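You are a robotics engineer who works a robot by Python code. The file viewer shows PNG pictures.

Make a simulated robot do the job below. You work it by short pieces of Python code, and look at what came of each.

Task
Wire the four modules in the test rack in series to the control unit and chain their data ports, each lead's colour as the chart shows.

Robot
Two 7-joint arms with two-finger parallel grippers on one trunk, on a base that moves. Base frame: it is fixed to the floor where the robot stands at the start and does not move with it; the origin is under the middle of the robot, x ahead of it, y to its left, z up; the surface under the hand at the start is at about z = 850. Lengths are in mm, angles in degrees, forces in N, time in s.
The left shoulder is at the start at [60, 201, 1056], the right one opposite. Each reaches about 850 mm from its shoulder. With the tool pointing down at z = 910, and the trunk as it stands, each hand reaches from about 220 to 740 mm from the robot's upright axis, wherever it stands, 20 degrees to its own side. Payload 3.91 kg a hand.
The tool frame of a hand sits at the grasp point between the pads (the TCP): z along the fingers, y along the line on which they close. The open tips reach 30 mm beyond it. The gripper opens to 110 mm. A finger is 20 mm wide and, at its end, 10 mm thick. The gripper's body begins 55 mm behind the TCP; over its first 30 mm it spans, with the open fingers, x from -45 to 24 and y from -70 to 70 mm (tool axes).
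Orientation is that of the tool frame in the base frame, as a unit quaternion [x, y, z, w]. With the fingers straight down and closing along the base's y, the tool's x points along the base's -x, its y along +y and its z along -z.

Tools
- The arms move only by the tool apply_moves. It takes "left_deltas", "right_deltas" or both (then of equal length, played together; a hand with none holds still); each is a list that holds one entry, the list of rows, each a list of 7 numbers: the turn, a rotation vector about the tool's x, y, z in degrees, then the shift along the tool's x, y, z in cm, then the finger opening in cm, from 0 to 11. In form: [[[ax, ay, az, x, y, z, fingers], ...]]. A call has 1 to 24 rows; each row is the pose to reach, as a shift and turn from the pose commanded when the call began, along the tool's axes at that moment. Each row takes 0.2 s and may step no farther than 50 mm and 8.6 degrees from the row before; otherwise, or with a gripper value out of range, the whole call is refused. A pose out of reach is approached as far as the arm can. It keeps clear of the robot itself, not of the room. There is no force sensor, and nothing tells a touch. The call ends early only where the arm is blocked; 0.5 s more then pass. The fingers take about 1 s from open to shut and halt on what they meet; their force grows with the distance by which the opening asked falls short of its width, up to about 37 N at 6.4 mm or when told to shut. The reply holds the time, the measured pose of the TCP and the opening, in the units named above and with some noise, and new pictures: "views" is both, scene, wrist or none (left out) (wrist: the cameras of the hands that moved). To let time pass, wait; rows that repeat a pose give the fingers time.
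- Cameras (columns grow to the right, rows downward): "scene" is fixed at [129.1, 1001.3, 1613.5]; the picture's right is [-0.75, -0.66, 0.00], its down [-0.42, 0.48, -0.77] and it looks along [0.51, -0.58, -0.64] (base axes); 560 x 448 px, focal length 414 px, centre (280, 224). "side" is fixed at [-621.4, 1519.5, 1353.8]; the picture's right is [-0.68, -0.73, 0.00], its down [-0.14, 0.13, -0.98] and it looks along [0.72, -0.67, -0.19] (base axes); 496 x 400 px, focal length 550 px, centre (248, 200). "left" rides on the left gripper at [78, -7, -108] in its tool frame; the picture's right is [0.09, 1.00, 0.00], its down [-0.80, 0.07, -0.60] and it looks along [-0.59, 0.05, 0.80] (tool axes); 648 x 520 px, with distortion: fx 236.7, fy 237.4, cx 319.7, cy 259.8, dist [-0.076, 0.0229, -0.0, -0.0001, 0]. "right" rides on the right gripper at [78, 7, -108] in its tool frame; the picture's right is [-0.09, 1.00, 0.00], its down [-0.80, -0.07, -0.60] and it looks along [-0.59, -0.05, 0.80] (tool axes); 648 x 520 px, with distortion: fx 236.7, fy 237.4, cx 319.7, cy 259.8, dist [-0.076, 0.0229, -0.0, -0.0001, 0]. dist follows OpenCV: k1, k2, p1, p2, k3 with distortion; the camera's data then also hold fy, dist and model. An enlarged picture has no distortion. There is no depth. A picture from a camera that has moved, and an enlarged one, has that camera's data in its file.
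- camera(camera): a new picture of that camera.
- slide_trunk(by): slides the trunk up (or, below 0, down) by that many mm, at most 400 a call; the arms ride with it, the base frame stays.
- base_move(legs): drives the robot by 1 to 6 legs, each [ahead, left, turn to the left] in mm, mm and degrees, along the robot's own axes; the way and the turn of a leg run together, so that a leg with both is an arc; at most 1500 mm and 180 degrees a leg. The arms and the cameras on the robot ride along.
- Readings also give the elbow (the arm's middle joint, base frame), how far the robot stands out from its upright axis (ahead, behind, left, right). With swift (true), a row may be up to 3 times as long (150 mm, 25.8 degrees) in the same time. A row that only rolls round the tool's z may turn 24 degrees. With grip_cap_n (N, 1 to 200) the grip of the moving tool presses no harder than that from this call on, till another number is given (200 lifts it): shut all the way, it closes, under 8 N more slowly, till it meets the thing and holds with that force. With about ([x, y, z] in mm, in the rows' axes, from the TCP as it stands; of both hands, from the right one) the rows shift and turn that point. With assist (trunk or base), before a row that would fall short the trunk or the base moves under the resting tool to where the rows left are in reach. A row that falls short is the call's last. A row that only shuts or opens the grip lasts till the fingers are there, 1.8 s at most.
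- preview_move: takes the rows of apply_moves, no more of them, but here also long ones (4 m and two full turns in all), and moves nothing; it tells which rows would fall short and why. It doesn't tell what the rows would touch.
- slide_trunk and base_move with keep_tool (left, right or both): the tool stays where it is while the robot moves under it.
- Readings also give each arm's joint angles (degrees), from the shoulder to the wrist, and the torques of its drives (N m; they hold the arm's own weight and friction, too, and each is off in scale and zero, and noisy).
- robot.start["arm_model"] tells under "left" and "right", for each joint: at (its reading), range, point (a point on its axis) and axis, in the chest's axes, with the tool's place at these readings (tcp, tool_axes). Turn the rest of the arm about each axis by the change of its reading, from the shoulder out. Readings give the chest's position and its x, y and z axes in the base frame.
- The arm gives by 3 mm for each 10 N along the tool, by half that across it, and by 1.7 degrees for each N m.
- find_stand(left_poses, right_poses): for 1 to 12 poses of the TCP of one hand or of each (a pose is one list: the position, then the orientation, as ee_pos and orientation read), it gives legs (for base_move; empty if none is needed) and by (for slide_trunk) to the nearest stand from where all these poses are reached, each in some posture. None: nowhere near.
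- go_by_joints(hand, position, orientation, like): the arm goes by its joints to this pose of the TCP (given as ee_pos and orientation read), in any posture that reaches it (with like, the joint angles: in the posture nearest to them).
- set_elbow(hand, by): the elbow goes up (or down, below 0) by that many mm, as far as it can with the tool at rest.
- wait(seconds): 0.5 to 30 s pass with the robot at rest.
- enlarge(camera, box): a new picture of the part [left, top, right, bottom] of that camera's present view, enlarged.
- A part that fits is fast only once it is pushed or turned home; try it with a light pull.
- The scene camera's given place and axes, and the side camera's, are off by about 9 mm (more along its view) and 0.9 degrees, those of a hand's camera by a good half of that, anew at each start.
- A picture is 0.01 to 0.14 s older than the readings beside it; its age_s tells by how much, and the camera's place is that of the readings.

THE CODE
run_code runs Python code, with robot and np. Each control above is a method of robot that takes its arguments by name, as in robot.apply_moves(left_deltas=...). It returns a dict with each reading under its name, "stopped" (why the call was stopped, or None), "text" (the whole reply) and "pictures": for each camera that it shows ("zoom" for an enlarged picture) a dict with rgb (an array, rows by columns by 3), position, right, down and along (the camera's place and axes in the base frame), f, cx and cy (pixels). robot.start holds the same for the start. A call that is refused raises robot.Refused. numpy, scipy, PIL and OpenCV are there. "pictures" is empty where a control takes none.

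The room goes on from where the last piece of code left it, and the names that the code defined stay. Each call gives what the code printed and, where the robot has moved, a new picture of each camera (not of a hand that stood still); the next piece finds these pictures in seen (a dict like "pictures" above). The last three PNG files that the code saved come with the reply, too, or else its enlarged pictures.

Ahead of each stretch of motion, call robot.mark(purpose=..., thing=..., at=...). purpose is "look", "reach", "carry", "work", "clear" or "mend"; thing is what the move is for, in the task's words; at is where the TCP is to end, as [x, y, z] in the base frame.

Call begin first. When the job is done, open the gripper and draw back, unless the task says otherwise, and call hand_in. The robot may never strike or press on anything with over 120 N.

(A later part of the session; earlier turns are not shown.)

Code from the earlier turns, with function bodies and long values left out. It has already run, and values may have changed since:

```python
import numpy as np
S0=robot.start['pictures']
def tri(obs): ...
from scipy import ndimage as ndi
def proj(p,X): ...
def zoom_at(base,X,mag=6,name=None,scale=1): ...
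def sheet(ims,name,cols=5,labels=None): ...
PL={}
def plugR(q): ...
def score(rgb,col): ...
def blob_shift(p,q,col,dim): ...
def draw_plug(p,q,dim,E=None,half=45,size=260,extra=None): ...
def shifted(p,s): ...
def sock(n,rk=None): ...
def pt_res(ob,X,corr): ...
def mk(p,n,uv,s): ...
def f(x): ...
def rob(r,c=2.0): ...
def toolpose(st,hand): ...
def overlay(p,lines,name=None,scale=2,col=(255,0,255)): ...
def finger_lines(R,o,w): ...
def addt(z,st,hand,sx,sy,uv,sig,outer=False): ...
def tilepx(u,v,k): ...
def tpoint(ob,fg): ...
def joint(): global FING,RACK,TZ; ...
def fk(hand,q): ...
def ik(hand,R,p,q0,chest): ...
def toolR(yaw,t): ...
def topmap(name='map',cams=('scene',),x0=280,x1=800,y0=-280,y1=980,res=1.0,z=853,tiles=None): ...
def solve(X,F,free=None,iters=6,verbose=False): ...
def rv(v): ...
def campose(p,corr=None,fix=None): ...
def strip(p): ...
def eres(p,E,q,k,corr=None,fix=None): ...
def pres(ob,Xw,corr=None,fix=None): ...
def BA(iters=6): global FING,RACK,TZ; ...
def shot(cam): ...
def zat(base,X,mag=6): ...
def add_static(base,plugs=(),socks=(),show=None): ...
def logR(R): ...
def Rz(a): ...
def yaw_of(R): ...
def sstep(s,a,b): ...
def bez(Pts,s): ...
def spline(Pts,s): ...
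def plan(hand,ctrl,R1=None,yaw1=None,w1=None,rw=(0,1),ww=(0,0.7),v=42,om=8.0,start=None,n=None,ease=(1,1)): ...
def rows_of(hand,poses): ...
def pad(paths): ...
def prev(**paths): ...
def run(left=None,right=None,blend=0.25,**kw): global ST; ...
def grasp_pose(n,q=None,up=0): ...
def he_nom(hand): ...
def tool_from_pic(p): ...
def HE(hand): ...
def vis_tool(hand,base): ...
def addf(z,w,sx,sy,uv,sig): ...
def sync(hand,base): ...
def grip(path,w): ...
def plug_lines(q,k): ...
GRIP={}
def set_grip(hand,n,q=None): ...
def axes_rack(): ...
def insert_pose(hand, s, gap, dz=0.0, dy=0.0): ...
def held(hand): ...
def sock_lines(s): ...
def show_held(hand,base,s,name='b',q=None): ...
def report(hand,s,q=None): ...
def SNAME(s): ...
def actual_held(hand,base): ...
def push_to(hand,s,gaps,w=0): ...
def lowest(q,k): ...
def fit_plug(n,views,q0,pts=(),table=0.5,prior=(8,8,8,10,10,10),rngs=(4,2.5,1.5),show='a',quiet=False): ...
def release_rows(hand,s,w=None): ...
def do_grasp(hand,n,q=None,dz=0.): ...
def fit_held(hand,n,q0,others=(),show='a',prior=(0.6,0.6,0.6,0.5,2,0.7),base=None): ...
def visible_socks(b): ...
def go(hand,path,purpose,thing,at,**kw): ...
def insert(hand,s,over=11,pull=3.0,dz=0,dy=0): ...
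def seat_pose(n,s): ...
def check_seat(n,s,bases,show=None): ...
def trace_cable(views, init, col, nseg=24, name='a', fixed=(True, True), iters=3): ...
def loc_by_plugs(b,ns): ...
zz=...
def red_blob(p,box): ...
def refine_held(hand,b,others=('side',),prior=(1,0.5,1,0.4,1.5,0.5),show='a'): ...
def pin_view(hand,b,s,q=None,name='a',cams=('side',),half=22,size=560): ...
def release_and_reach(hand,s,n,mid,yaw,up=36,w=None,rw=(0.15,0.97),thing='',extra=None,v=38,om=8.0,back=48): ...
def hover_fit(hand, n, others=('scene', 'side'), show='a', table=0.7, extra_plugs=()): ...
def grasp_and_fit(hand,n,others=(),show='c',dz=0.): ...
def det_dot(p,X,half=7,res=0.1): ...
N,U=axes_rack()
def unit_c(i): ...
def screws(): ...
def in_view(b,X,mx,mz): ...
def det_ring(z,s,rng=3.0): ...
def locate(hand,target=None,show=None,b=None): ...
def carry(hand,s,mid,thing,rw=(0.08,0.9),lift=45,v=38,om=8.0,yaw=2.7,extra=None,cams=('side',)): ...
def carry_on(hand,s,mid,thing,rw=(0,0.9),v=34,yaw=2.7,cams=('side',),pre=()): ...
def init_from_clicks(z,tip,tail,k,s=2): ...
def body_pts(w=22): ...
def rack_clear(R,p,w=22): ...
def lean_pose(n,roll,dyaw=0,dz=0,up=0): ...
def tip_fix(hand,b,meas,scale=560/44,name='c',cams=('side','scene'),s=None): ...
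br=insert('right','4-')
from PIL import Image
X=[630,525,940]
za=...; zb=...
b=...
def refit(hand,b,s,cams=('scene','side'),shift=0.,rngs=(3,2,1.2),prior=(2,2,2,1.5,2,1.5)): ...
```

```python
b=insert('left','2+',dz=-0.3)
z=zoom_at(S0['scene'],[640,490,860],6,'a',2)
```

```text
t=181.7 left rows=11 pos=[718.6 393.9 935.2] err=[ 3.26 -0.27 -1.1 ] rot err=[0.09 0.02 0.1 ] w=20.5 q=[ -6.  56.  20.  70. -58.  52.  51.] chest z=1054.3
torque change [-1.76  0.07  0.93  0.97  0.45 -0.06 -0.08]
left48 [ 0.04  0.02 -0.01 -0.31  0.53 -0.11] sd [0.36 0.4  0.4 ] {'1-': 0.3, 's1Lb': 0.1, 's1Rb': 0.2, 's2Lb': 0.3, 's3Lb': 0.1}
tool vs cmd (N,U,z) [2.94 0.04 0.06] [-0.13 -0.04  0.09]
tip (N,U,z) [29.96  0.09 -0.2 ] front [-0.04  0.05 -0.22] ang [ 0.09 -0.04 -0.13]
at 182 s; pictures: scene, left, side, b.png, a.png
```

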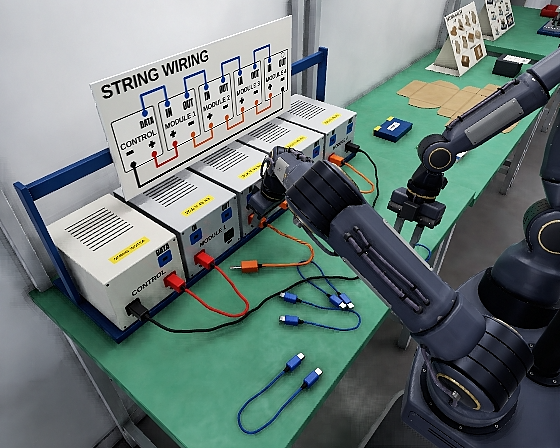

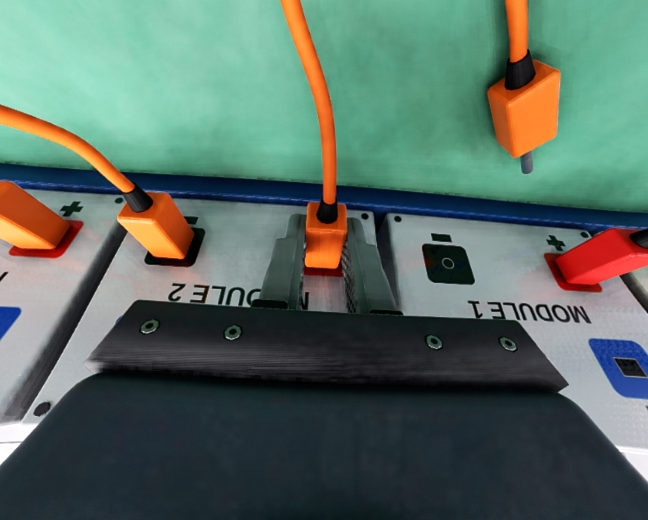

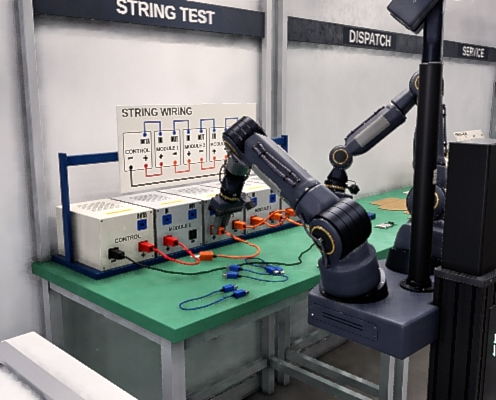

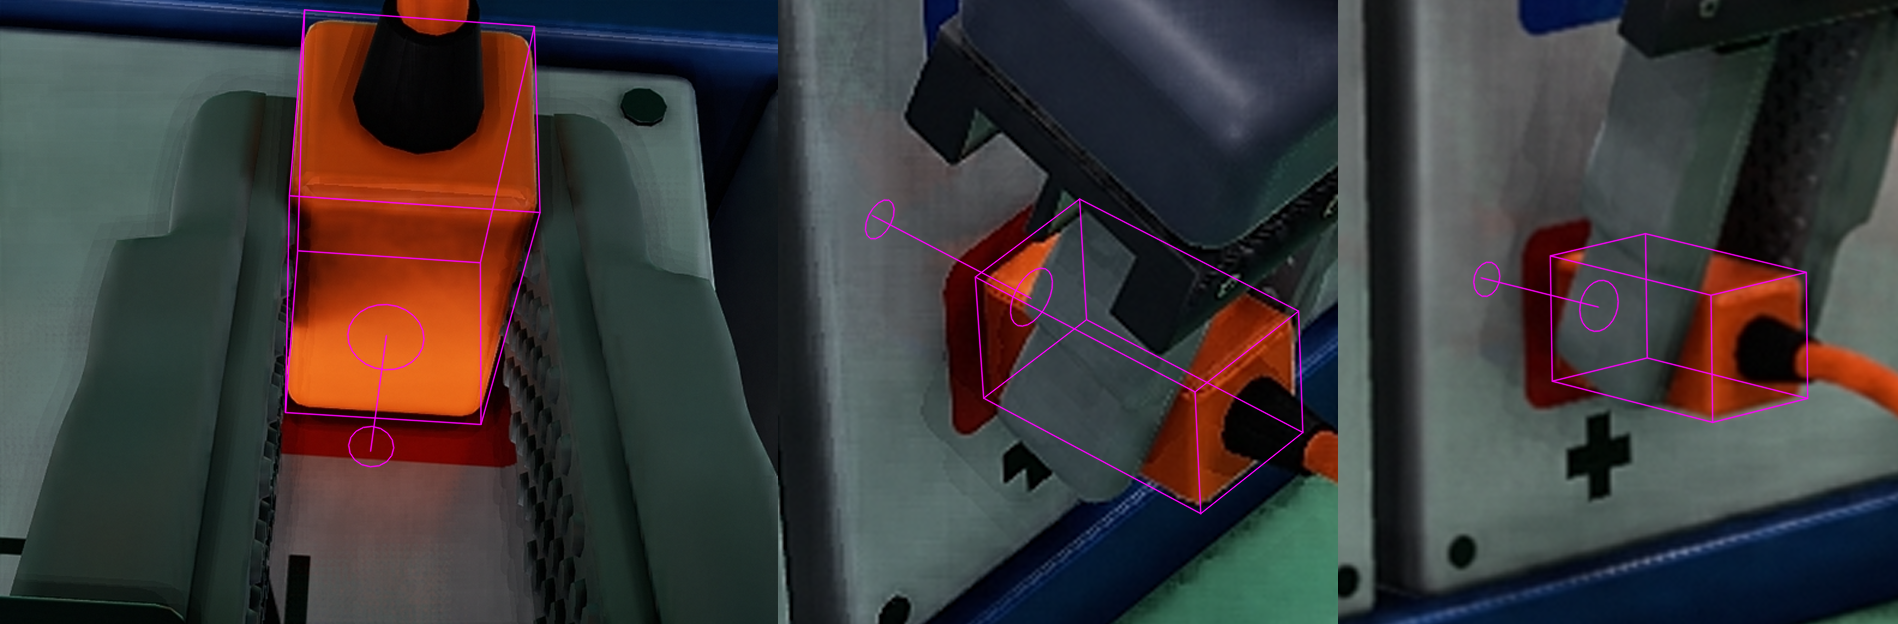

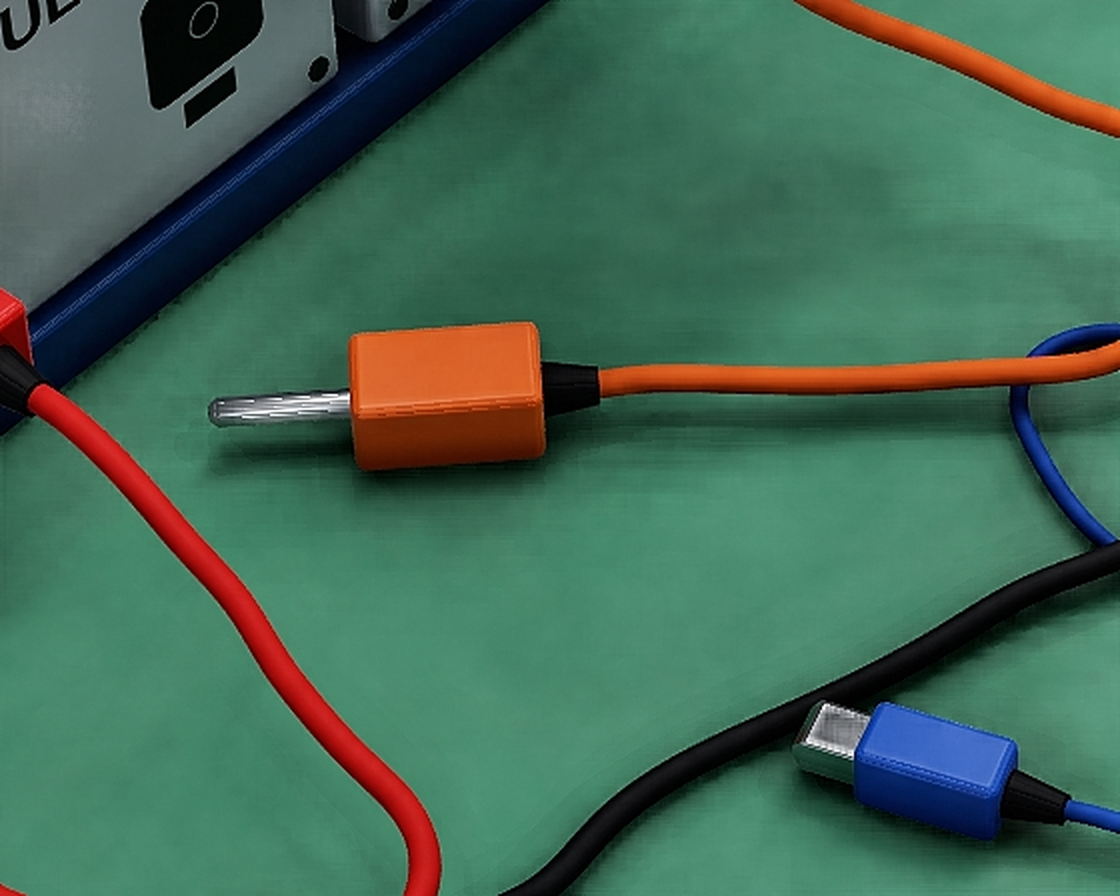

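```python
q0=init_from_clicks(z,(210,411),(600,384),'P')
q=fit_plug('O3a',[z,zoom_at(S0['side'],q0[:3],6),zat(b,q0[:3],3)],q0,show='c'); PL['O3a']=q
Rg,pg=grasp_pose('O3a'); print(pg, rack_clear(Rg,pg,38))
release_and_reach('left','2+','O3a',[[668,440,990]],q[3],thing='free plug of the orange lead')
b=hover_fit('left','O3a')
```

```text
length 81.9
O3a [666.9  496.42 861.75  46.77   0.11  -8.71] sd [0.08 0.08 0.08 0.34 0.43 0.7 ] low 0.2 [(98, 0.1), (95, 0.12), (86, 0.02)]
[660.03 489.11 885.9 ] (np.float64(43.0), np.float64(4.9))
{'left': 11} every row is in reach
t=184.5 left rows=11 pos=[659.6 488.6 921. ] err=[-0.43 -0.51 -0.9 ] rot err=[-0.19  0.09 -0.12] w=37.8 q=[ -8.  49.   8.  82. -56.  57.  93.] chest z=1055.5
O3a [666.65 496.76 861.96  47.04  -0.3  -10.17] sd [0.26 0.23 0.19 0.85 0.65 1.48] low 0.2 [(76, 0.12), (95, 0.09)]
sync left [ 0.19 -1.01  0.22] [-0.1  0.1 -0. ]
O3a [666.7  496.73 861.93  46.8   -0.18  -8.69] sd [0.23 0.2  0.17 0.34 0.51 0.59] low 0.4 hand edges 84 0.04
at 185 s; pictures: scene, left, side, c.png, a.png
```

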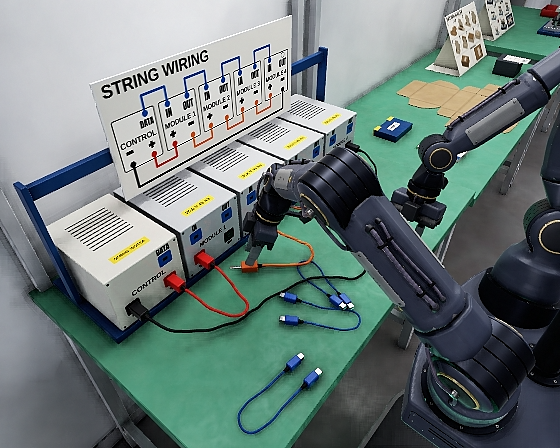

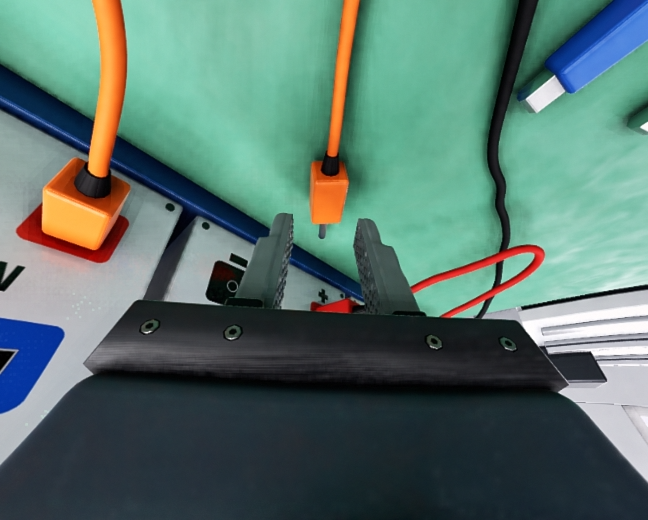

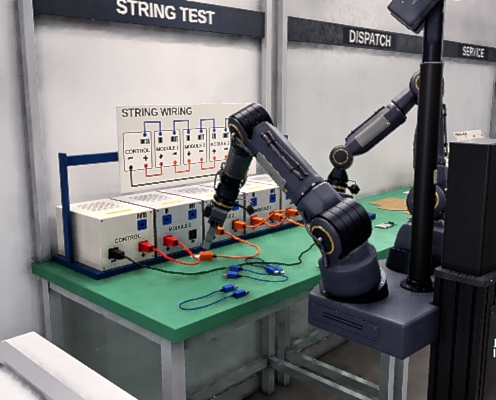

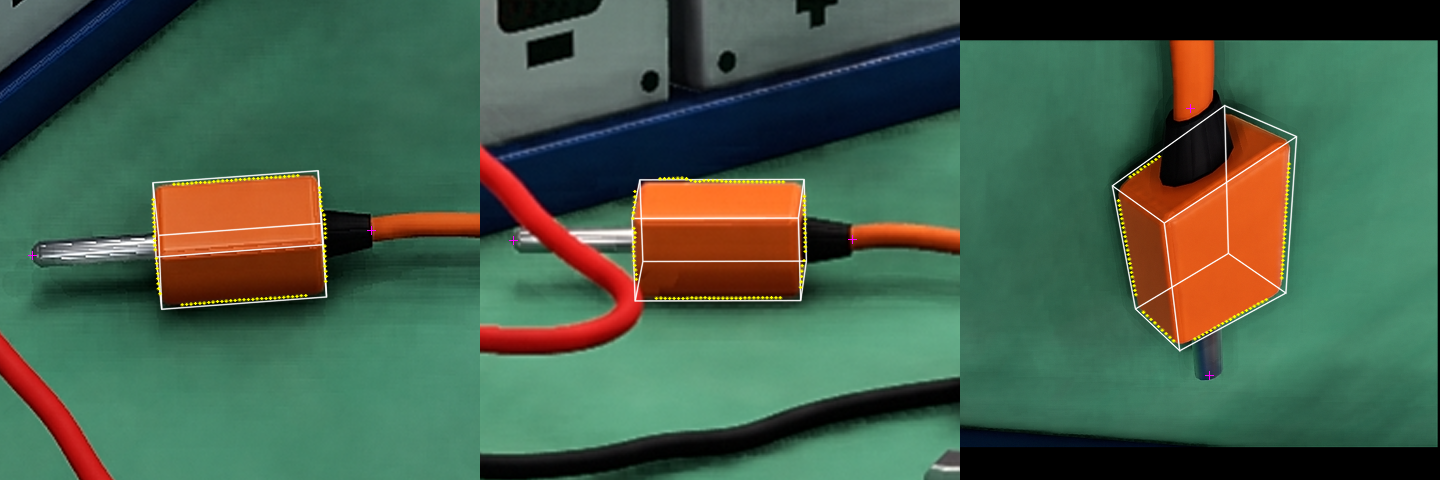

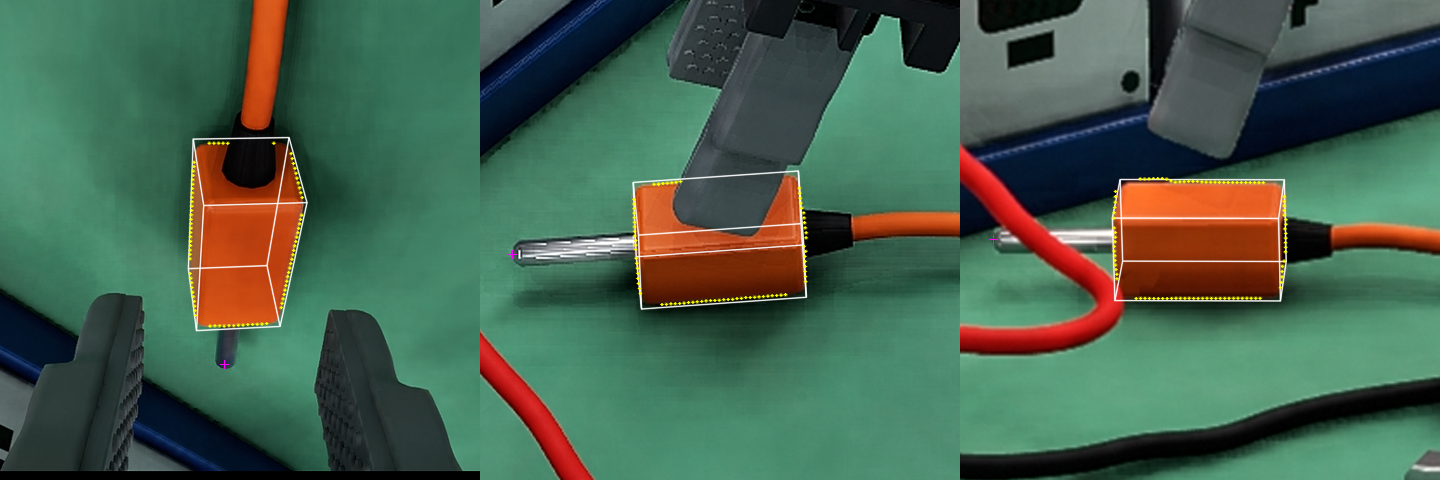

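```python
b=grasp_and_fit('left','O3a',others=('scene','side'),dz=-0.8)
b=carry('left','1-',[],'orange lead',lift=32,rw=(0.1,0.85),v=30,cams=('side','scene'))
```

```text
t=186.5 left rows=7 pos=[661.3 489.7 885.2] err=[ 1.55  0.37 -0.04] rot err=[-0.03  0.06 -0.19] w=20.7 q=[ -7.  53.   8.  83. -60.  53.  96.] chest z=1055.2
O3a [666.91 496.9  861.1   46.69   0.22  -0.03] sd [0.12 0.12 0.14 0.31 0.46 0.55] low 0.7 [(77, 0.24), (55, 0.44), (70, 0.16)]
grip [-0.54 -0.03 26.28] [-0.03  0.4  -0.11]
{'left': 8} every row is in reach
t=188.5 left rows=8 pos=[679.4 483.9 937.2] err=[ 1.38  1.36 -0.93] rot err=[ 0.06  0.03 -0.35] w=20.8 q=[  5.  45.  22.  85. -58.  46.  47.] chest z=1055.2
left51 [-0.04  0.04 -0.01 -1.05  0.03 -0.68] sd [0.41 0.4  0.45] {'s0Rb': 0.1, 's2Lb': 0.3, 's2Rb': 0.3, 'ring': 0.2}
sync left [0.72 0.45 0.65] [-0.04  0.02 -0.21]
tip (N,U,z) [-6.92  0.42  0.38] front [-36.91   0.57   0.4 ] ang [-0.3   0.03 -0.03]
at 189 s; pictures: scene, left, side, c.png, b.png, a.png
```

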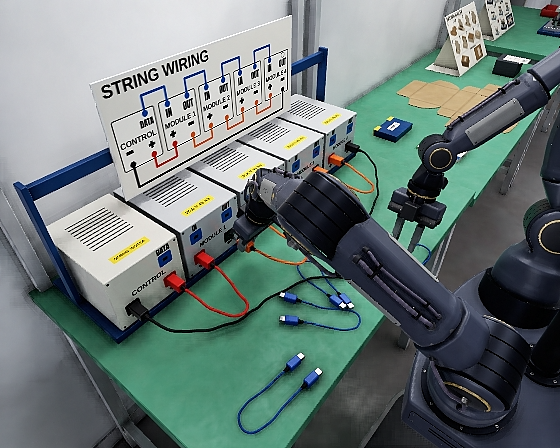

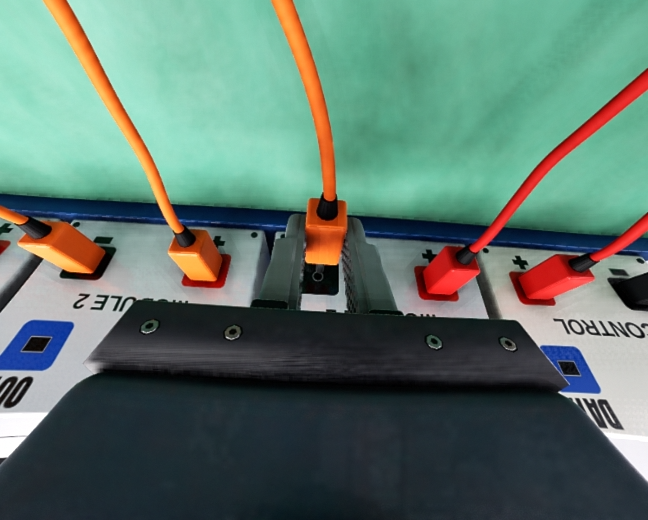

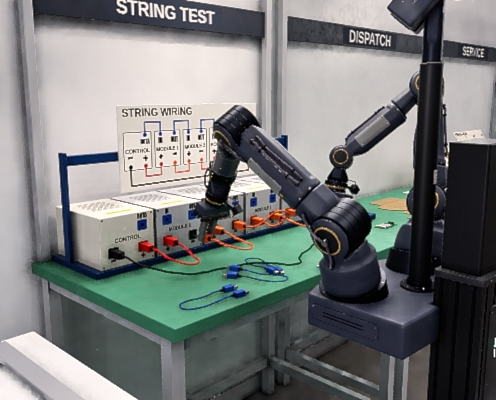

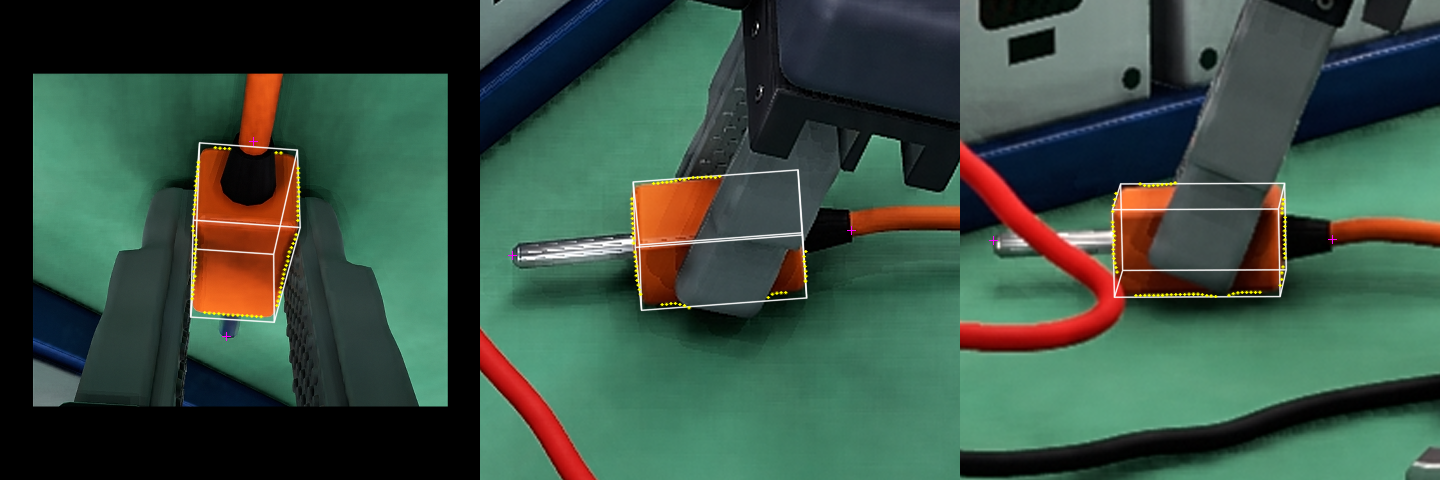

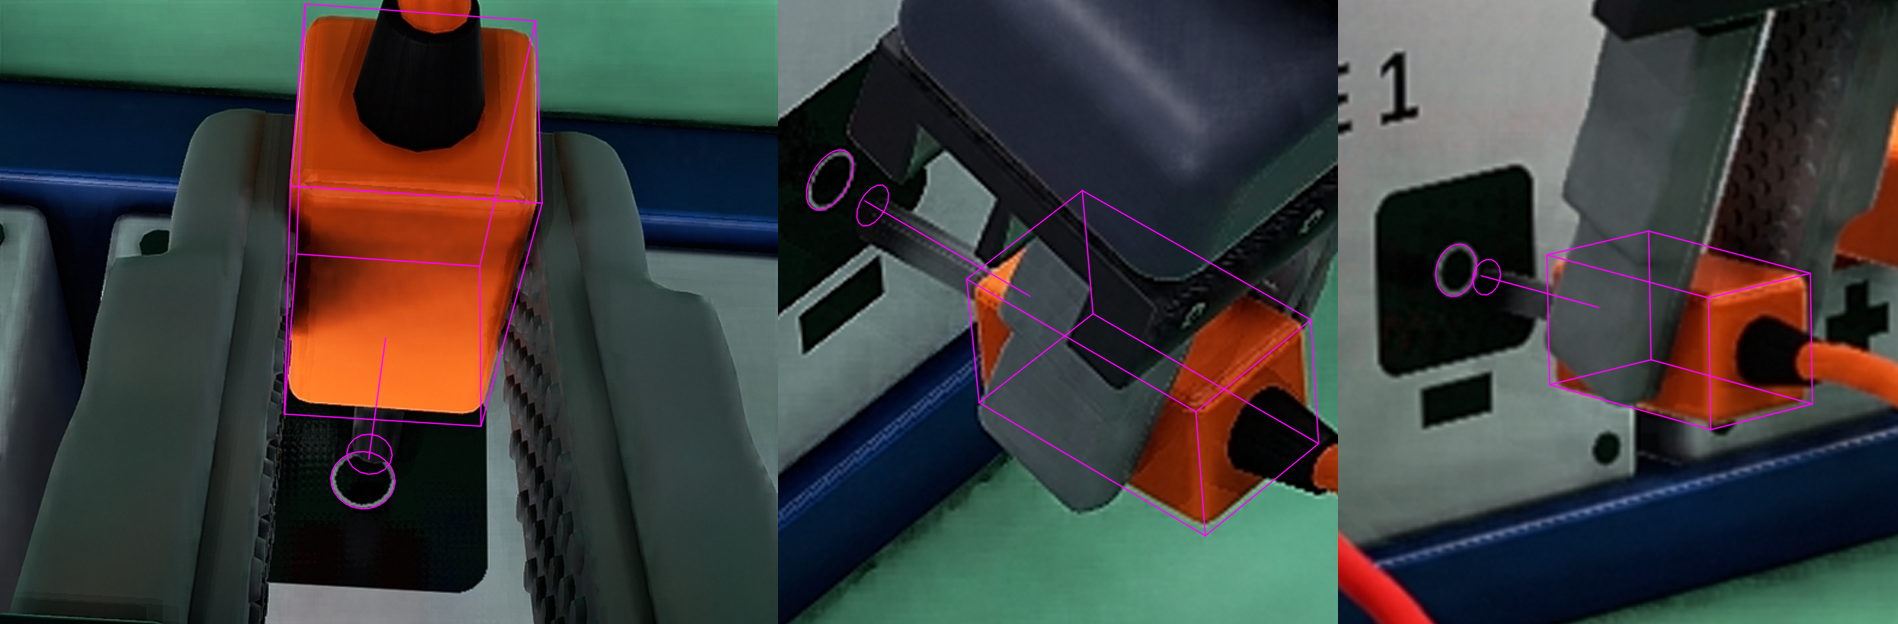

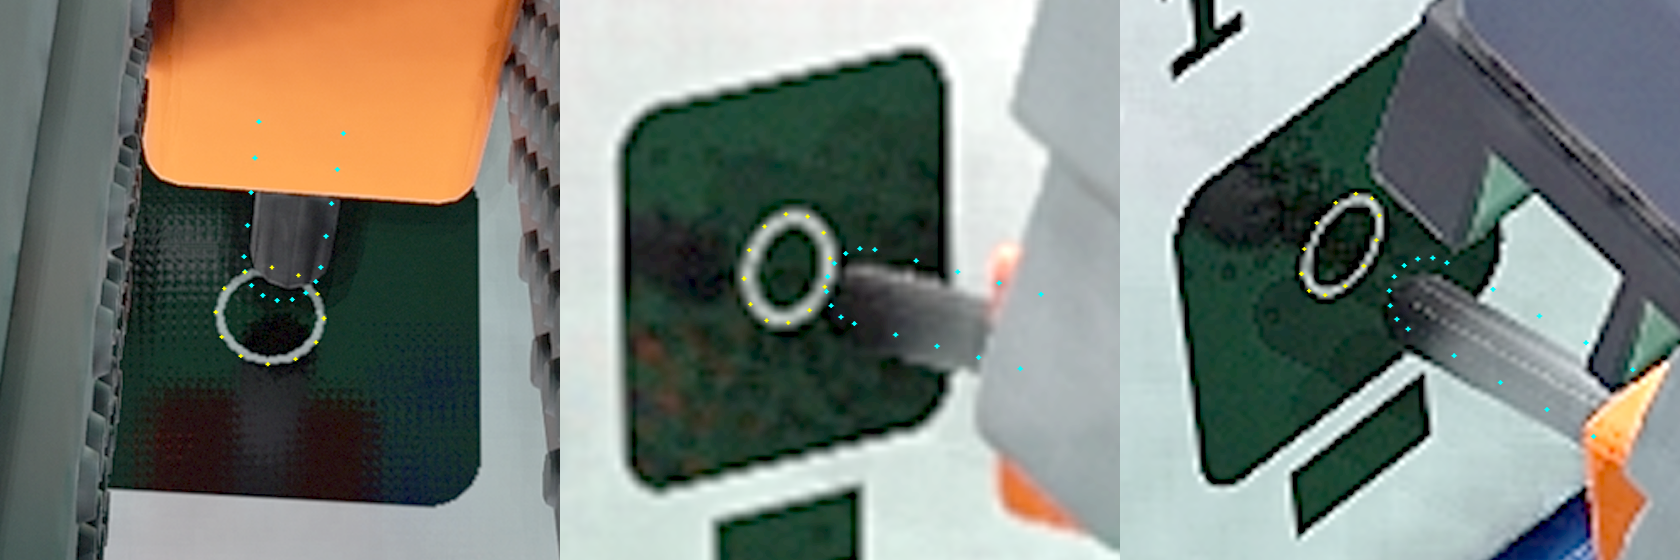

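```python
q=refit('left',b,'1-',rngs=(2,1.5,1.0))
```

```text
O3a [689.63 483.86 914.38   2.63   0.83   0.3 ] sd [0.21 0.11 0.16 0.43 0.51 0.74] low 53.8 [(77, 0.07), (47, 0.13), (46, 0.35)]
grip [-0.57  0.07 26.36] [0.29 1.21 0.1 ]
tip (N,U,z) [-6.86  0.7  -0.38] front [-36.86   0.75   0.05] ang [-0.08  0.83  0.3 ]
at 189 s; pictures: c.png, a.png
```

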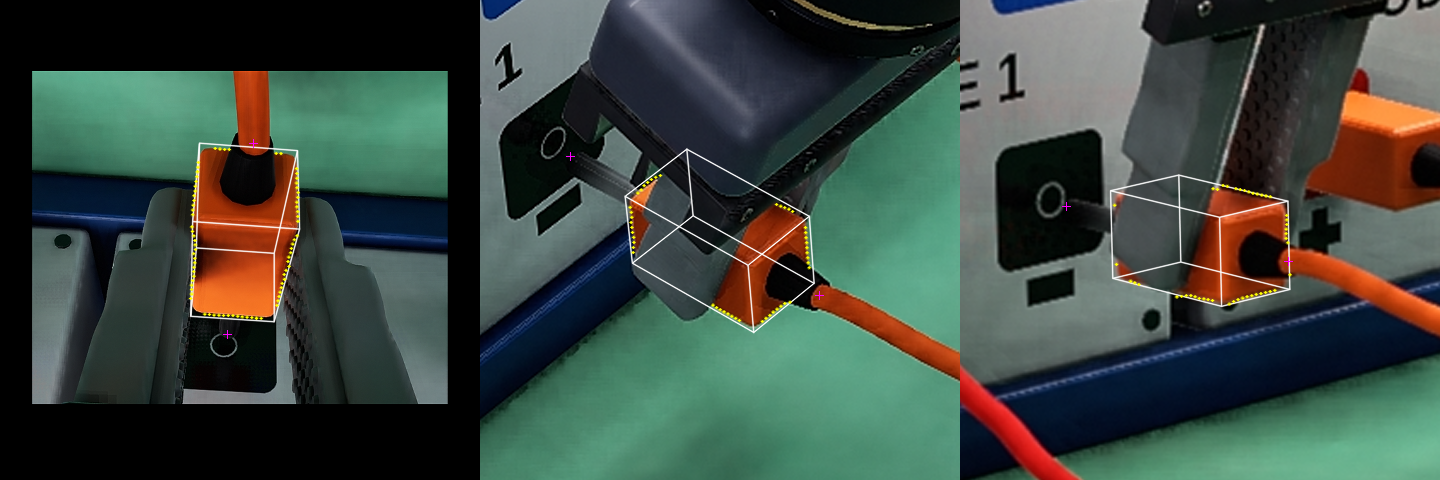

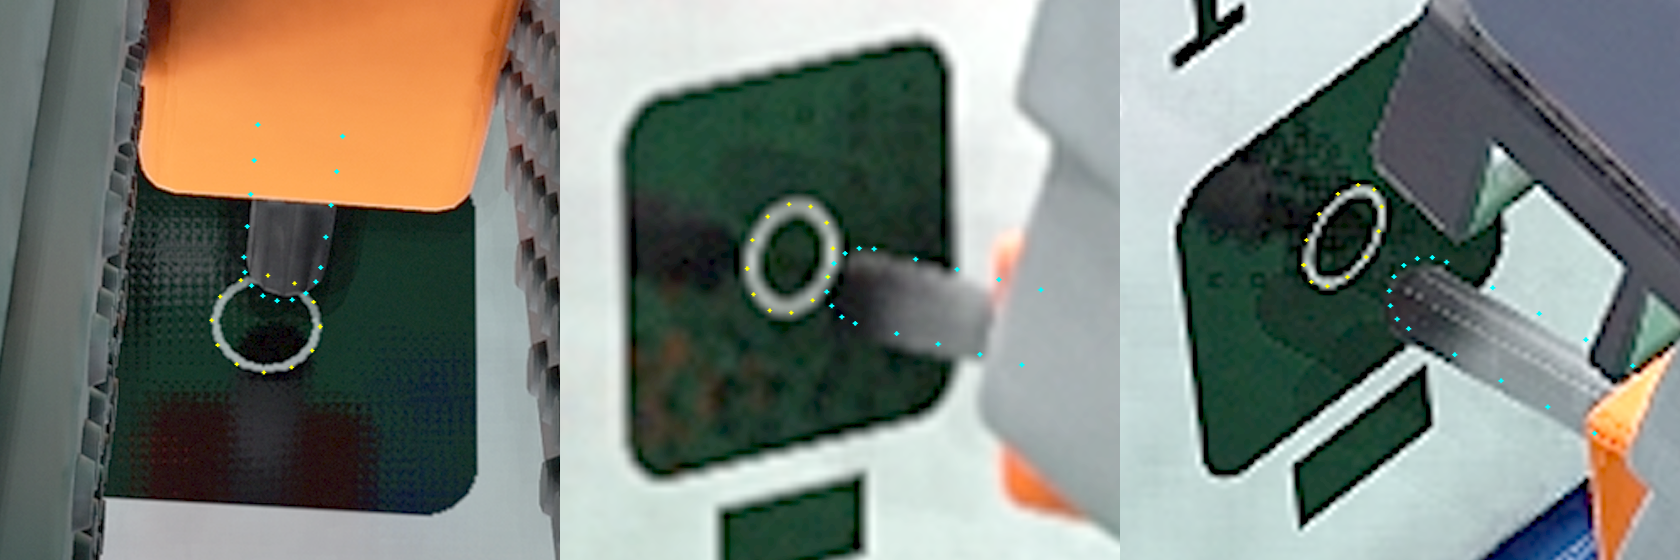

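```python
b=insert('left','1-',dz=0.5,dy=-0.3)
topmap('map')
```

```text
t=191.0 left rows=11 pos=[717.4 484.7 937.4] err=[ 4.81  0.75 -1.15] rot err=[ 0.13 -0.33 -0.07] w=20.7 q=[  4.  50.  21.  76. -57.  47.  43.] chest z=1054.3
torque change [ 0.32  1.29 -0.43  1.11  0.57  0.85 -0.04]
left52 [-0.01  0.02  0.01 -1.02  1.35 -0.08] sd [0.7  0.57 0.68] {'s2Lb': 0.5, 's2Rb': 0.2}
tool vs cmd (N,U,z) [ 2.99  0.01 -0.54] [ 0.17 -0.46 -0.1 ]
tip (N,U,z) [30.19 -0.33  0.46] front [ 0.19 -0.28  0.21] ang [-0.1  -0.46  0.15]
at 191 s; pictures: scene, left, side, b.png, map.png
```

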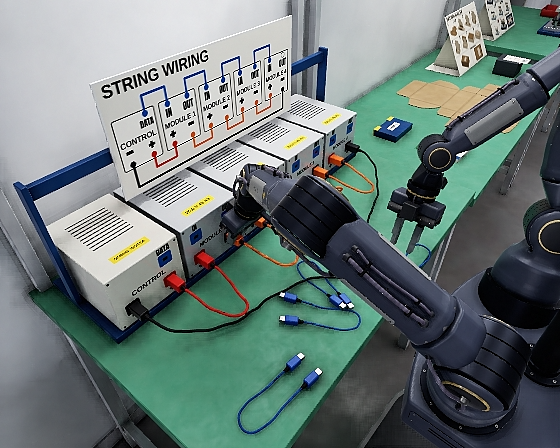

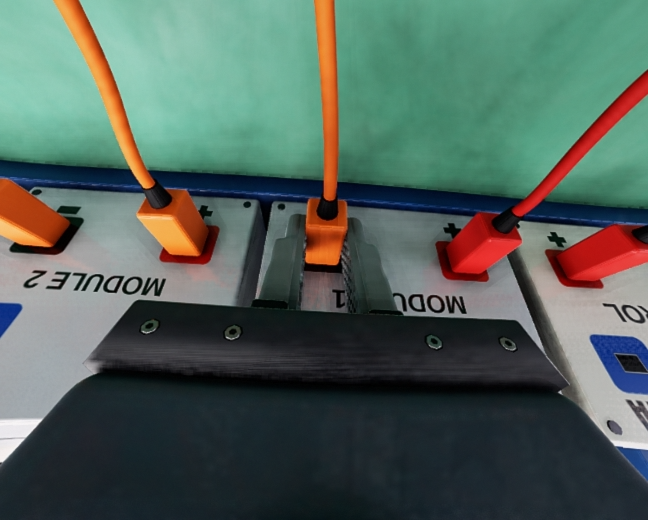

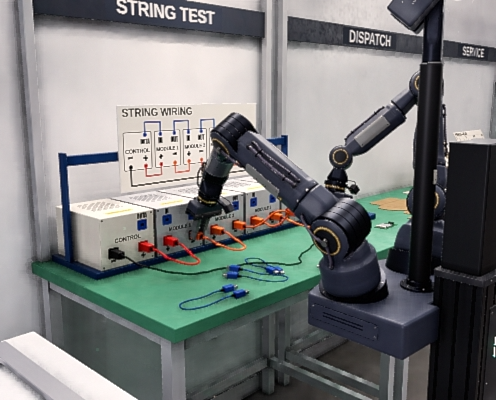

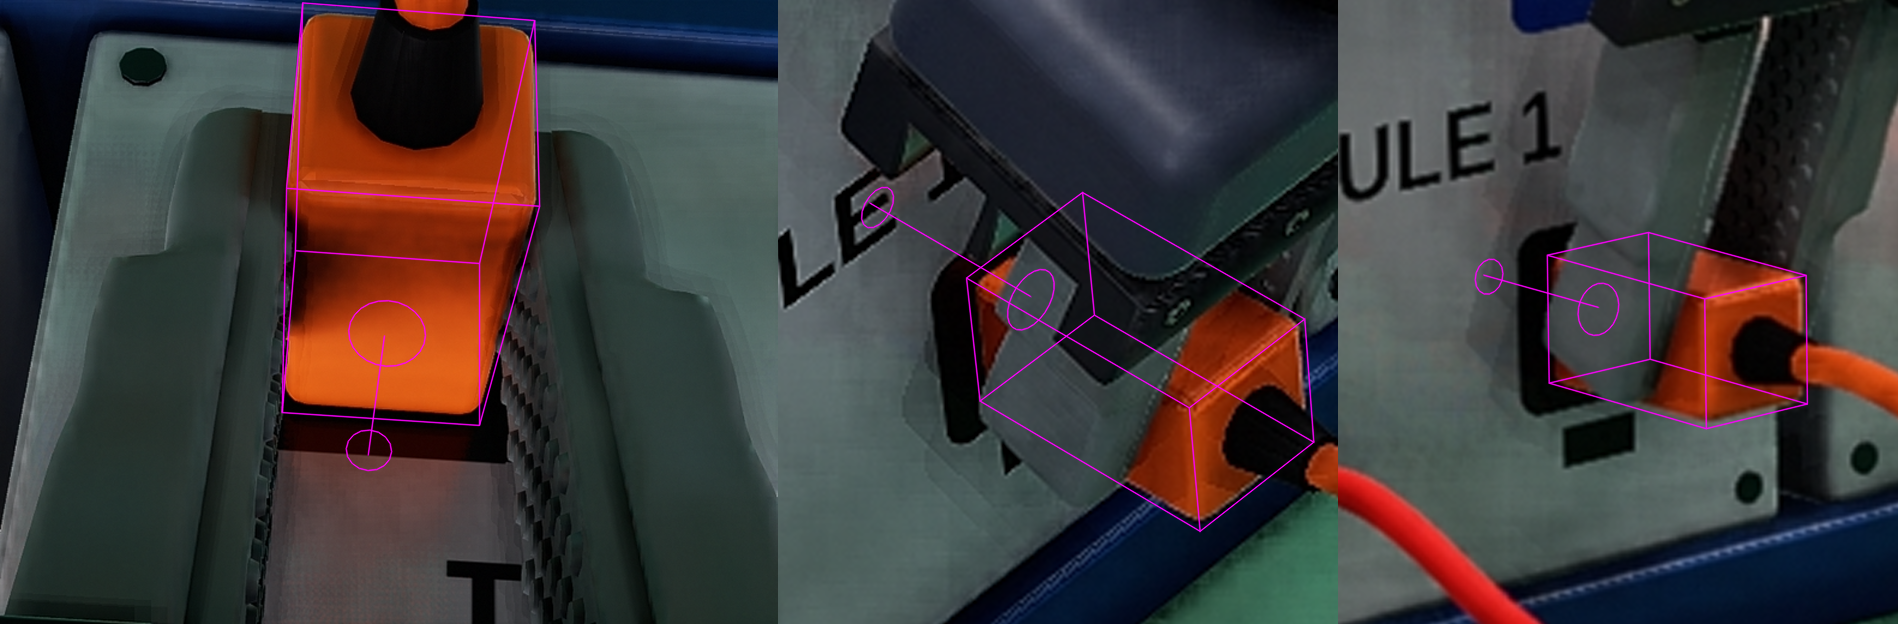

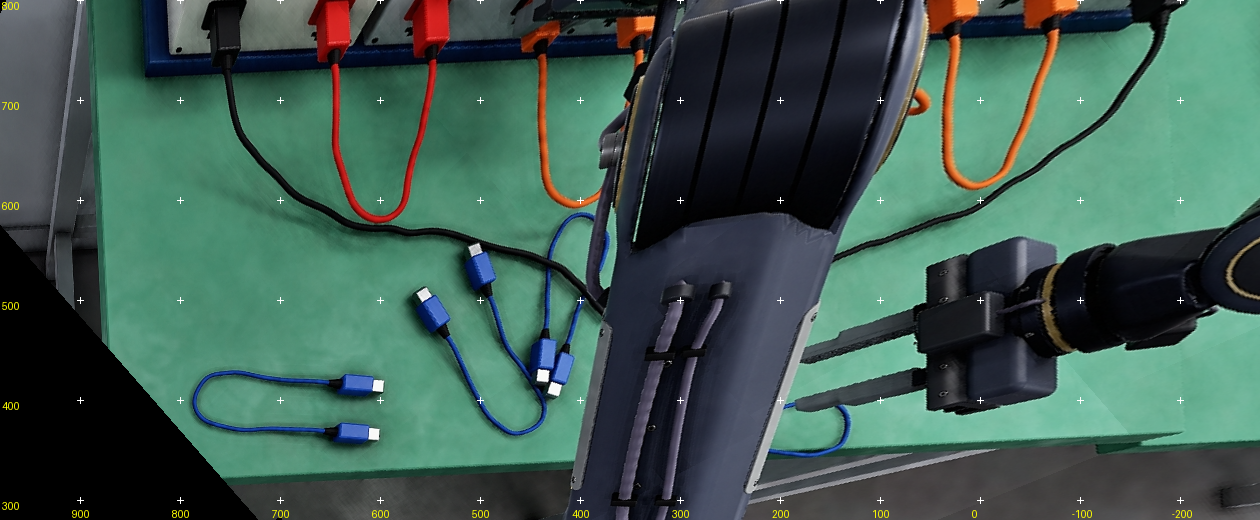

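```python
am=robot.start['arm_model']
for h in ('left','right'):
    js=am[h]['joints'] if isinstance(am[h],dict) and 'joints' in am[h] else am[h]
    print(h, [(j['at'],j['range']) for j in js] if isinstance(js,list) else js)
z1=zat(b,sock('1I'),6); z2=zoom_at(S0['scene'],[500,520,857],6); z3=zoom_at(S0['scene'],[440,430,857],6); z4=zoom_at(S0['scene'],[390,620,857],6); z5=zoom_at(S0['side'],[480,500,857],6); z6=zoom_at(S0['side'],[390,620,857],6)
sheet([Image.fromarray(z['rgb']).resize((700,560),Image.LANCZOS) for z in (z1,z2,z3,z4,z5,z6)],'a',3)
br=shot('right'); zz=zat(br,[372,270,857],4); Image.fromarray(zz['rgb']).resize((1296,1040),Image.LANCZOS).save('c.png')
```

```text
left {'at': [15.57, -19.14, -6.43, 117.07, -21.41, 75.23, -17.49], 'range': [[-129.0, 129.0], [-84.0, 118.0], [-147.0, 147.0], [2.0, 152.0], [-164.0, 164.0], [-115.0, 115.0], [-172.0, 172.0]], 'point': [[59.2, 145.5, -150.8], [59.1, 200.6, 0.4], [27.0, 225.0, 93.5], [-47.9, 281.9, 310.6], [44.2, 311.0, 285.2], [239.9, 372.7, 231.3], [239.9, 372.7, 161.3]], 'axis': [[-0.0008, 0.3422, 0.9396], [-0.2681, 0.9051, -0.3299], [0.3166, -0.2406, -0.9176], [-0.3683, 0.8602, -0.3527], [-0.9225, -0.2908, 0.254], [-0.3006, 0.9538, 0.0005], [-0.0009, -0.0008, 1.0]], 'slides': [False, False, False, False, False, False, False], 'tcp': [240.1, 372.9, 26.3], 'tool_axes': [[-1.0, 0.0, -0.0009], [0.0, 1.0, 0.0008], [0.0009, 0.0008, -1.0]]}
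right {'at': [-44.7, 25.22, -4.01, 91.16, -13.64, 77.41, 45.46], 'range': [[-129.0, 129.0], [-84.0, 118.0], [-147.0, 147.0], [2.0, 152.0], [-164.0, 164.0], [-115.0, 115.0], [-172.0, 172.0]], 'point': [[59.2, -146.9, -151.0], [59.1, -202.2, 0.1], [89.7, -205.2, 96.7], [161.1, -212.1, 322.2], [229.5, -142.6, 300.6], [374.7, 5.0, 254.6], [374.8, 5.1, 184.6]], 'axis': [[0.0008, 0.3436, -0.9391], [-0.7037, 0.6675, 0.2436], [0.302, -0.0294, 0.9529], [-0.657, 0.7179, 0.2304], [0.6846, 0.696, -0.2168], [-0.7129, 0.7012, 0.0002], [0.0007, 0.001, -1.0]], 'slides': [False, False, False, False, False, False, False], 'tcp': [374.9, 5.2, 49.6], 'tool_axes': [[-1.0, -0.0002, -0.0007], [-0.0002, 1.0, 0.001], [0.0007, 0.001, -1.0]]}
Traceback (most recent call last):
  File "code100", line 6, in <module>
    sheet([Image.fromarray(z['rgb']).resize((700,560),Image.LANCZOS) for z in (z1,z2,z3,z4,z5,z6)],'a',3)
    ~~~~~^^^^^^^^^^^^^^^^^^^^^^^^^^^^^^^^^^^^^^^^^^^^^^^^^^^^^^^^^^^^^^^^^^^^^^^^^^^^^^^^^^^^^^^^^^^^^^^^
  File "code6", line 54, in sheet
    h=max(i.shape[0] for i in ims); w=max(i.shape[1] for i in ims); rows=(len(ims)+cols-1)//cols
  File "code6", line 54, in <genexpr>
    h=max(i.shape[0] for i in ims); w=max(i.shape[1] for i in ims); rows=(len(ims)+cols-1)//cols
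          ^^^^^^^
AttributeError: 'Image' object has no attribute 'shape'. Did you mean: 'save'?
at 191 s; pictures: 864_zoom.png, 865_zoom.png, 866_zoom.png
```

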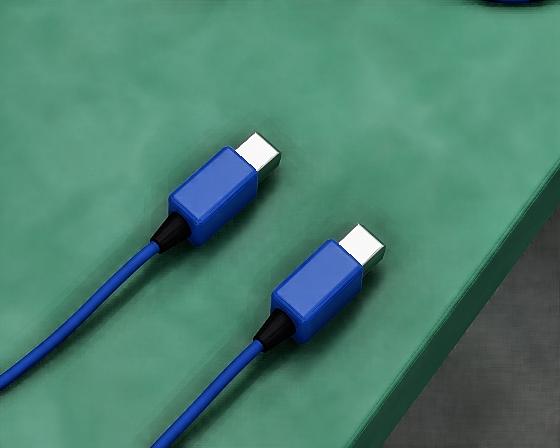

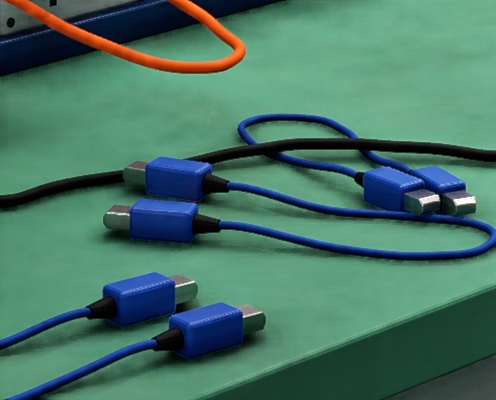

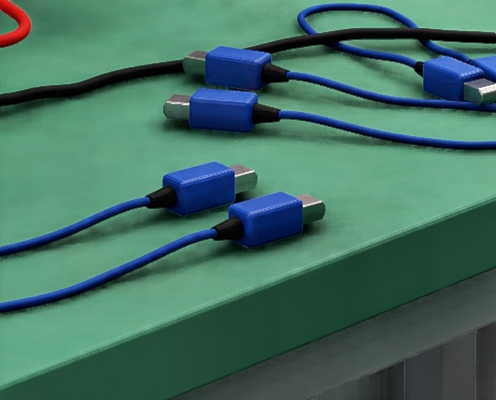

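```python
up=lambda z,w=800,h=640: np.array(Image.fromarray(z['rgb']).resize((w,h),Image.LANCZOS))
sheet([up(z) for z in (z1,z2,z3,z5)],'a',2)
br=shot('right'); zz=zat(br,[372,270,857],4); Image.fromarray(zz['rgb']).resize((1296,1040),Image.LANCZOS).save('c.png')
```

```text
at 191 s; pictures: a.png, c.png
```

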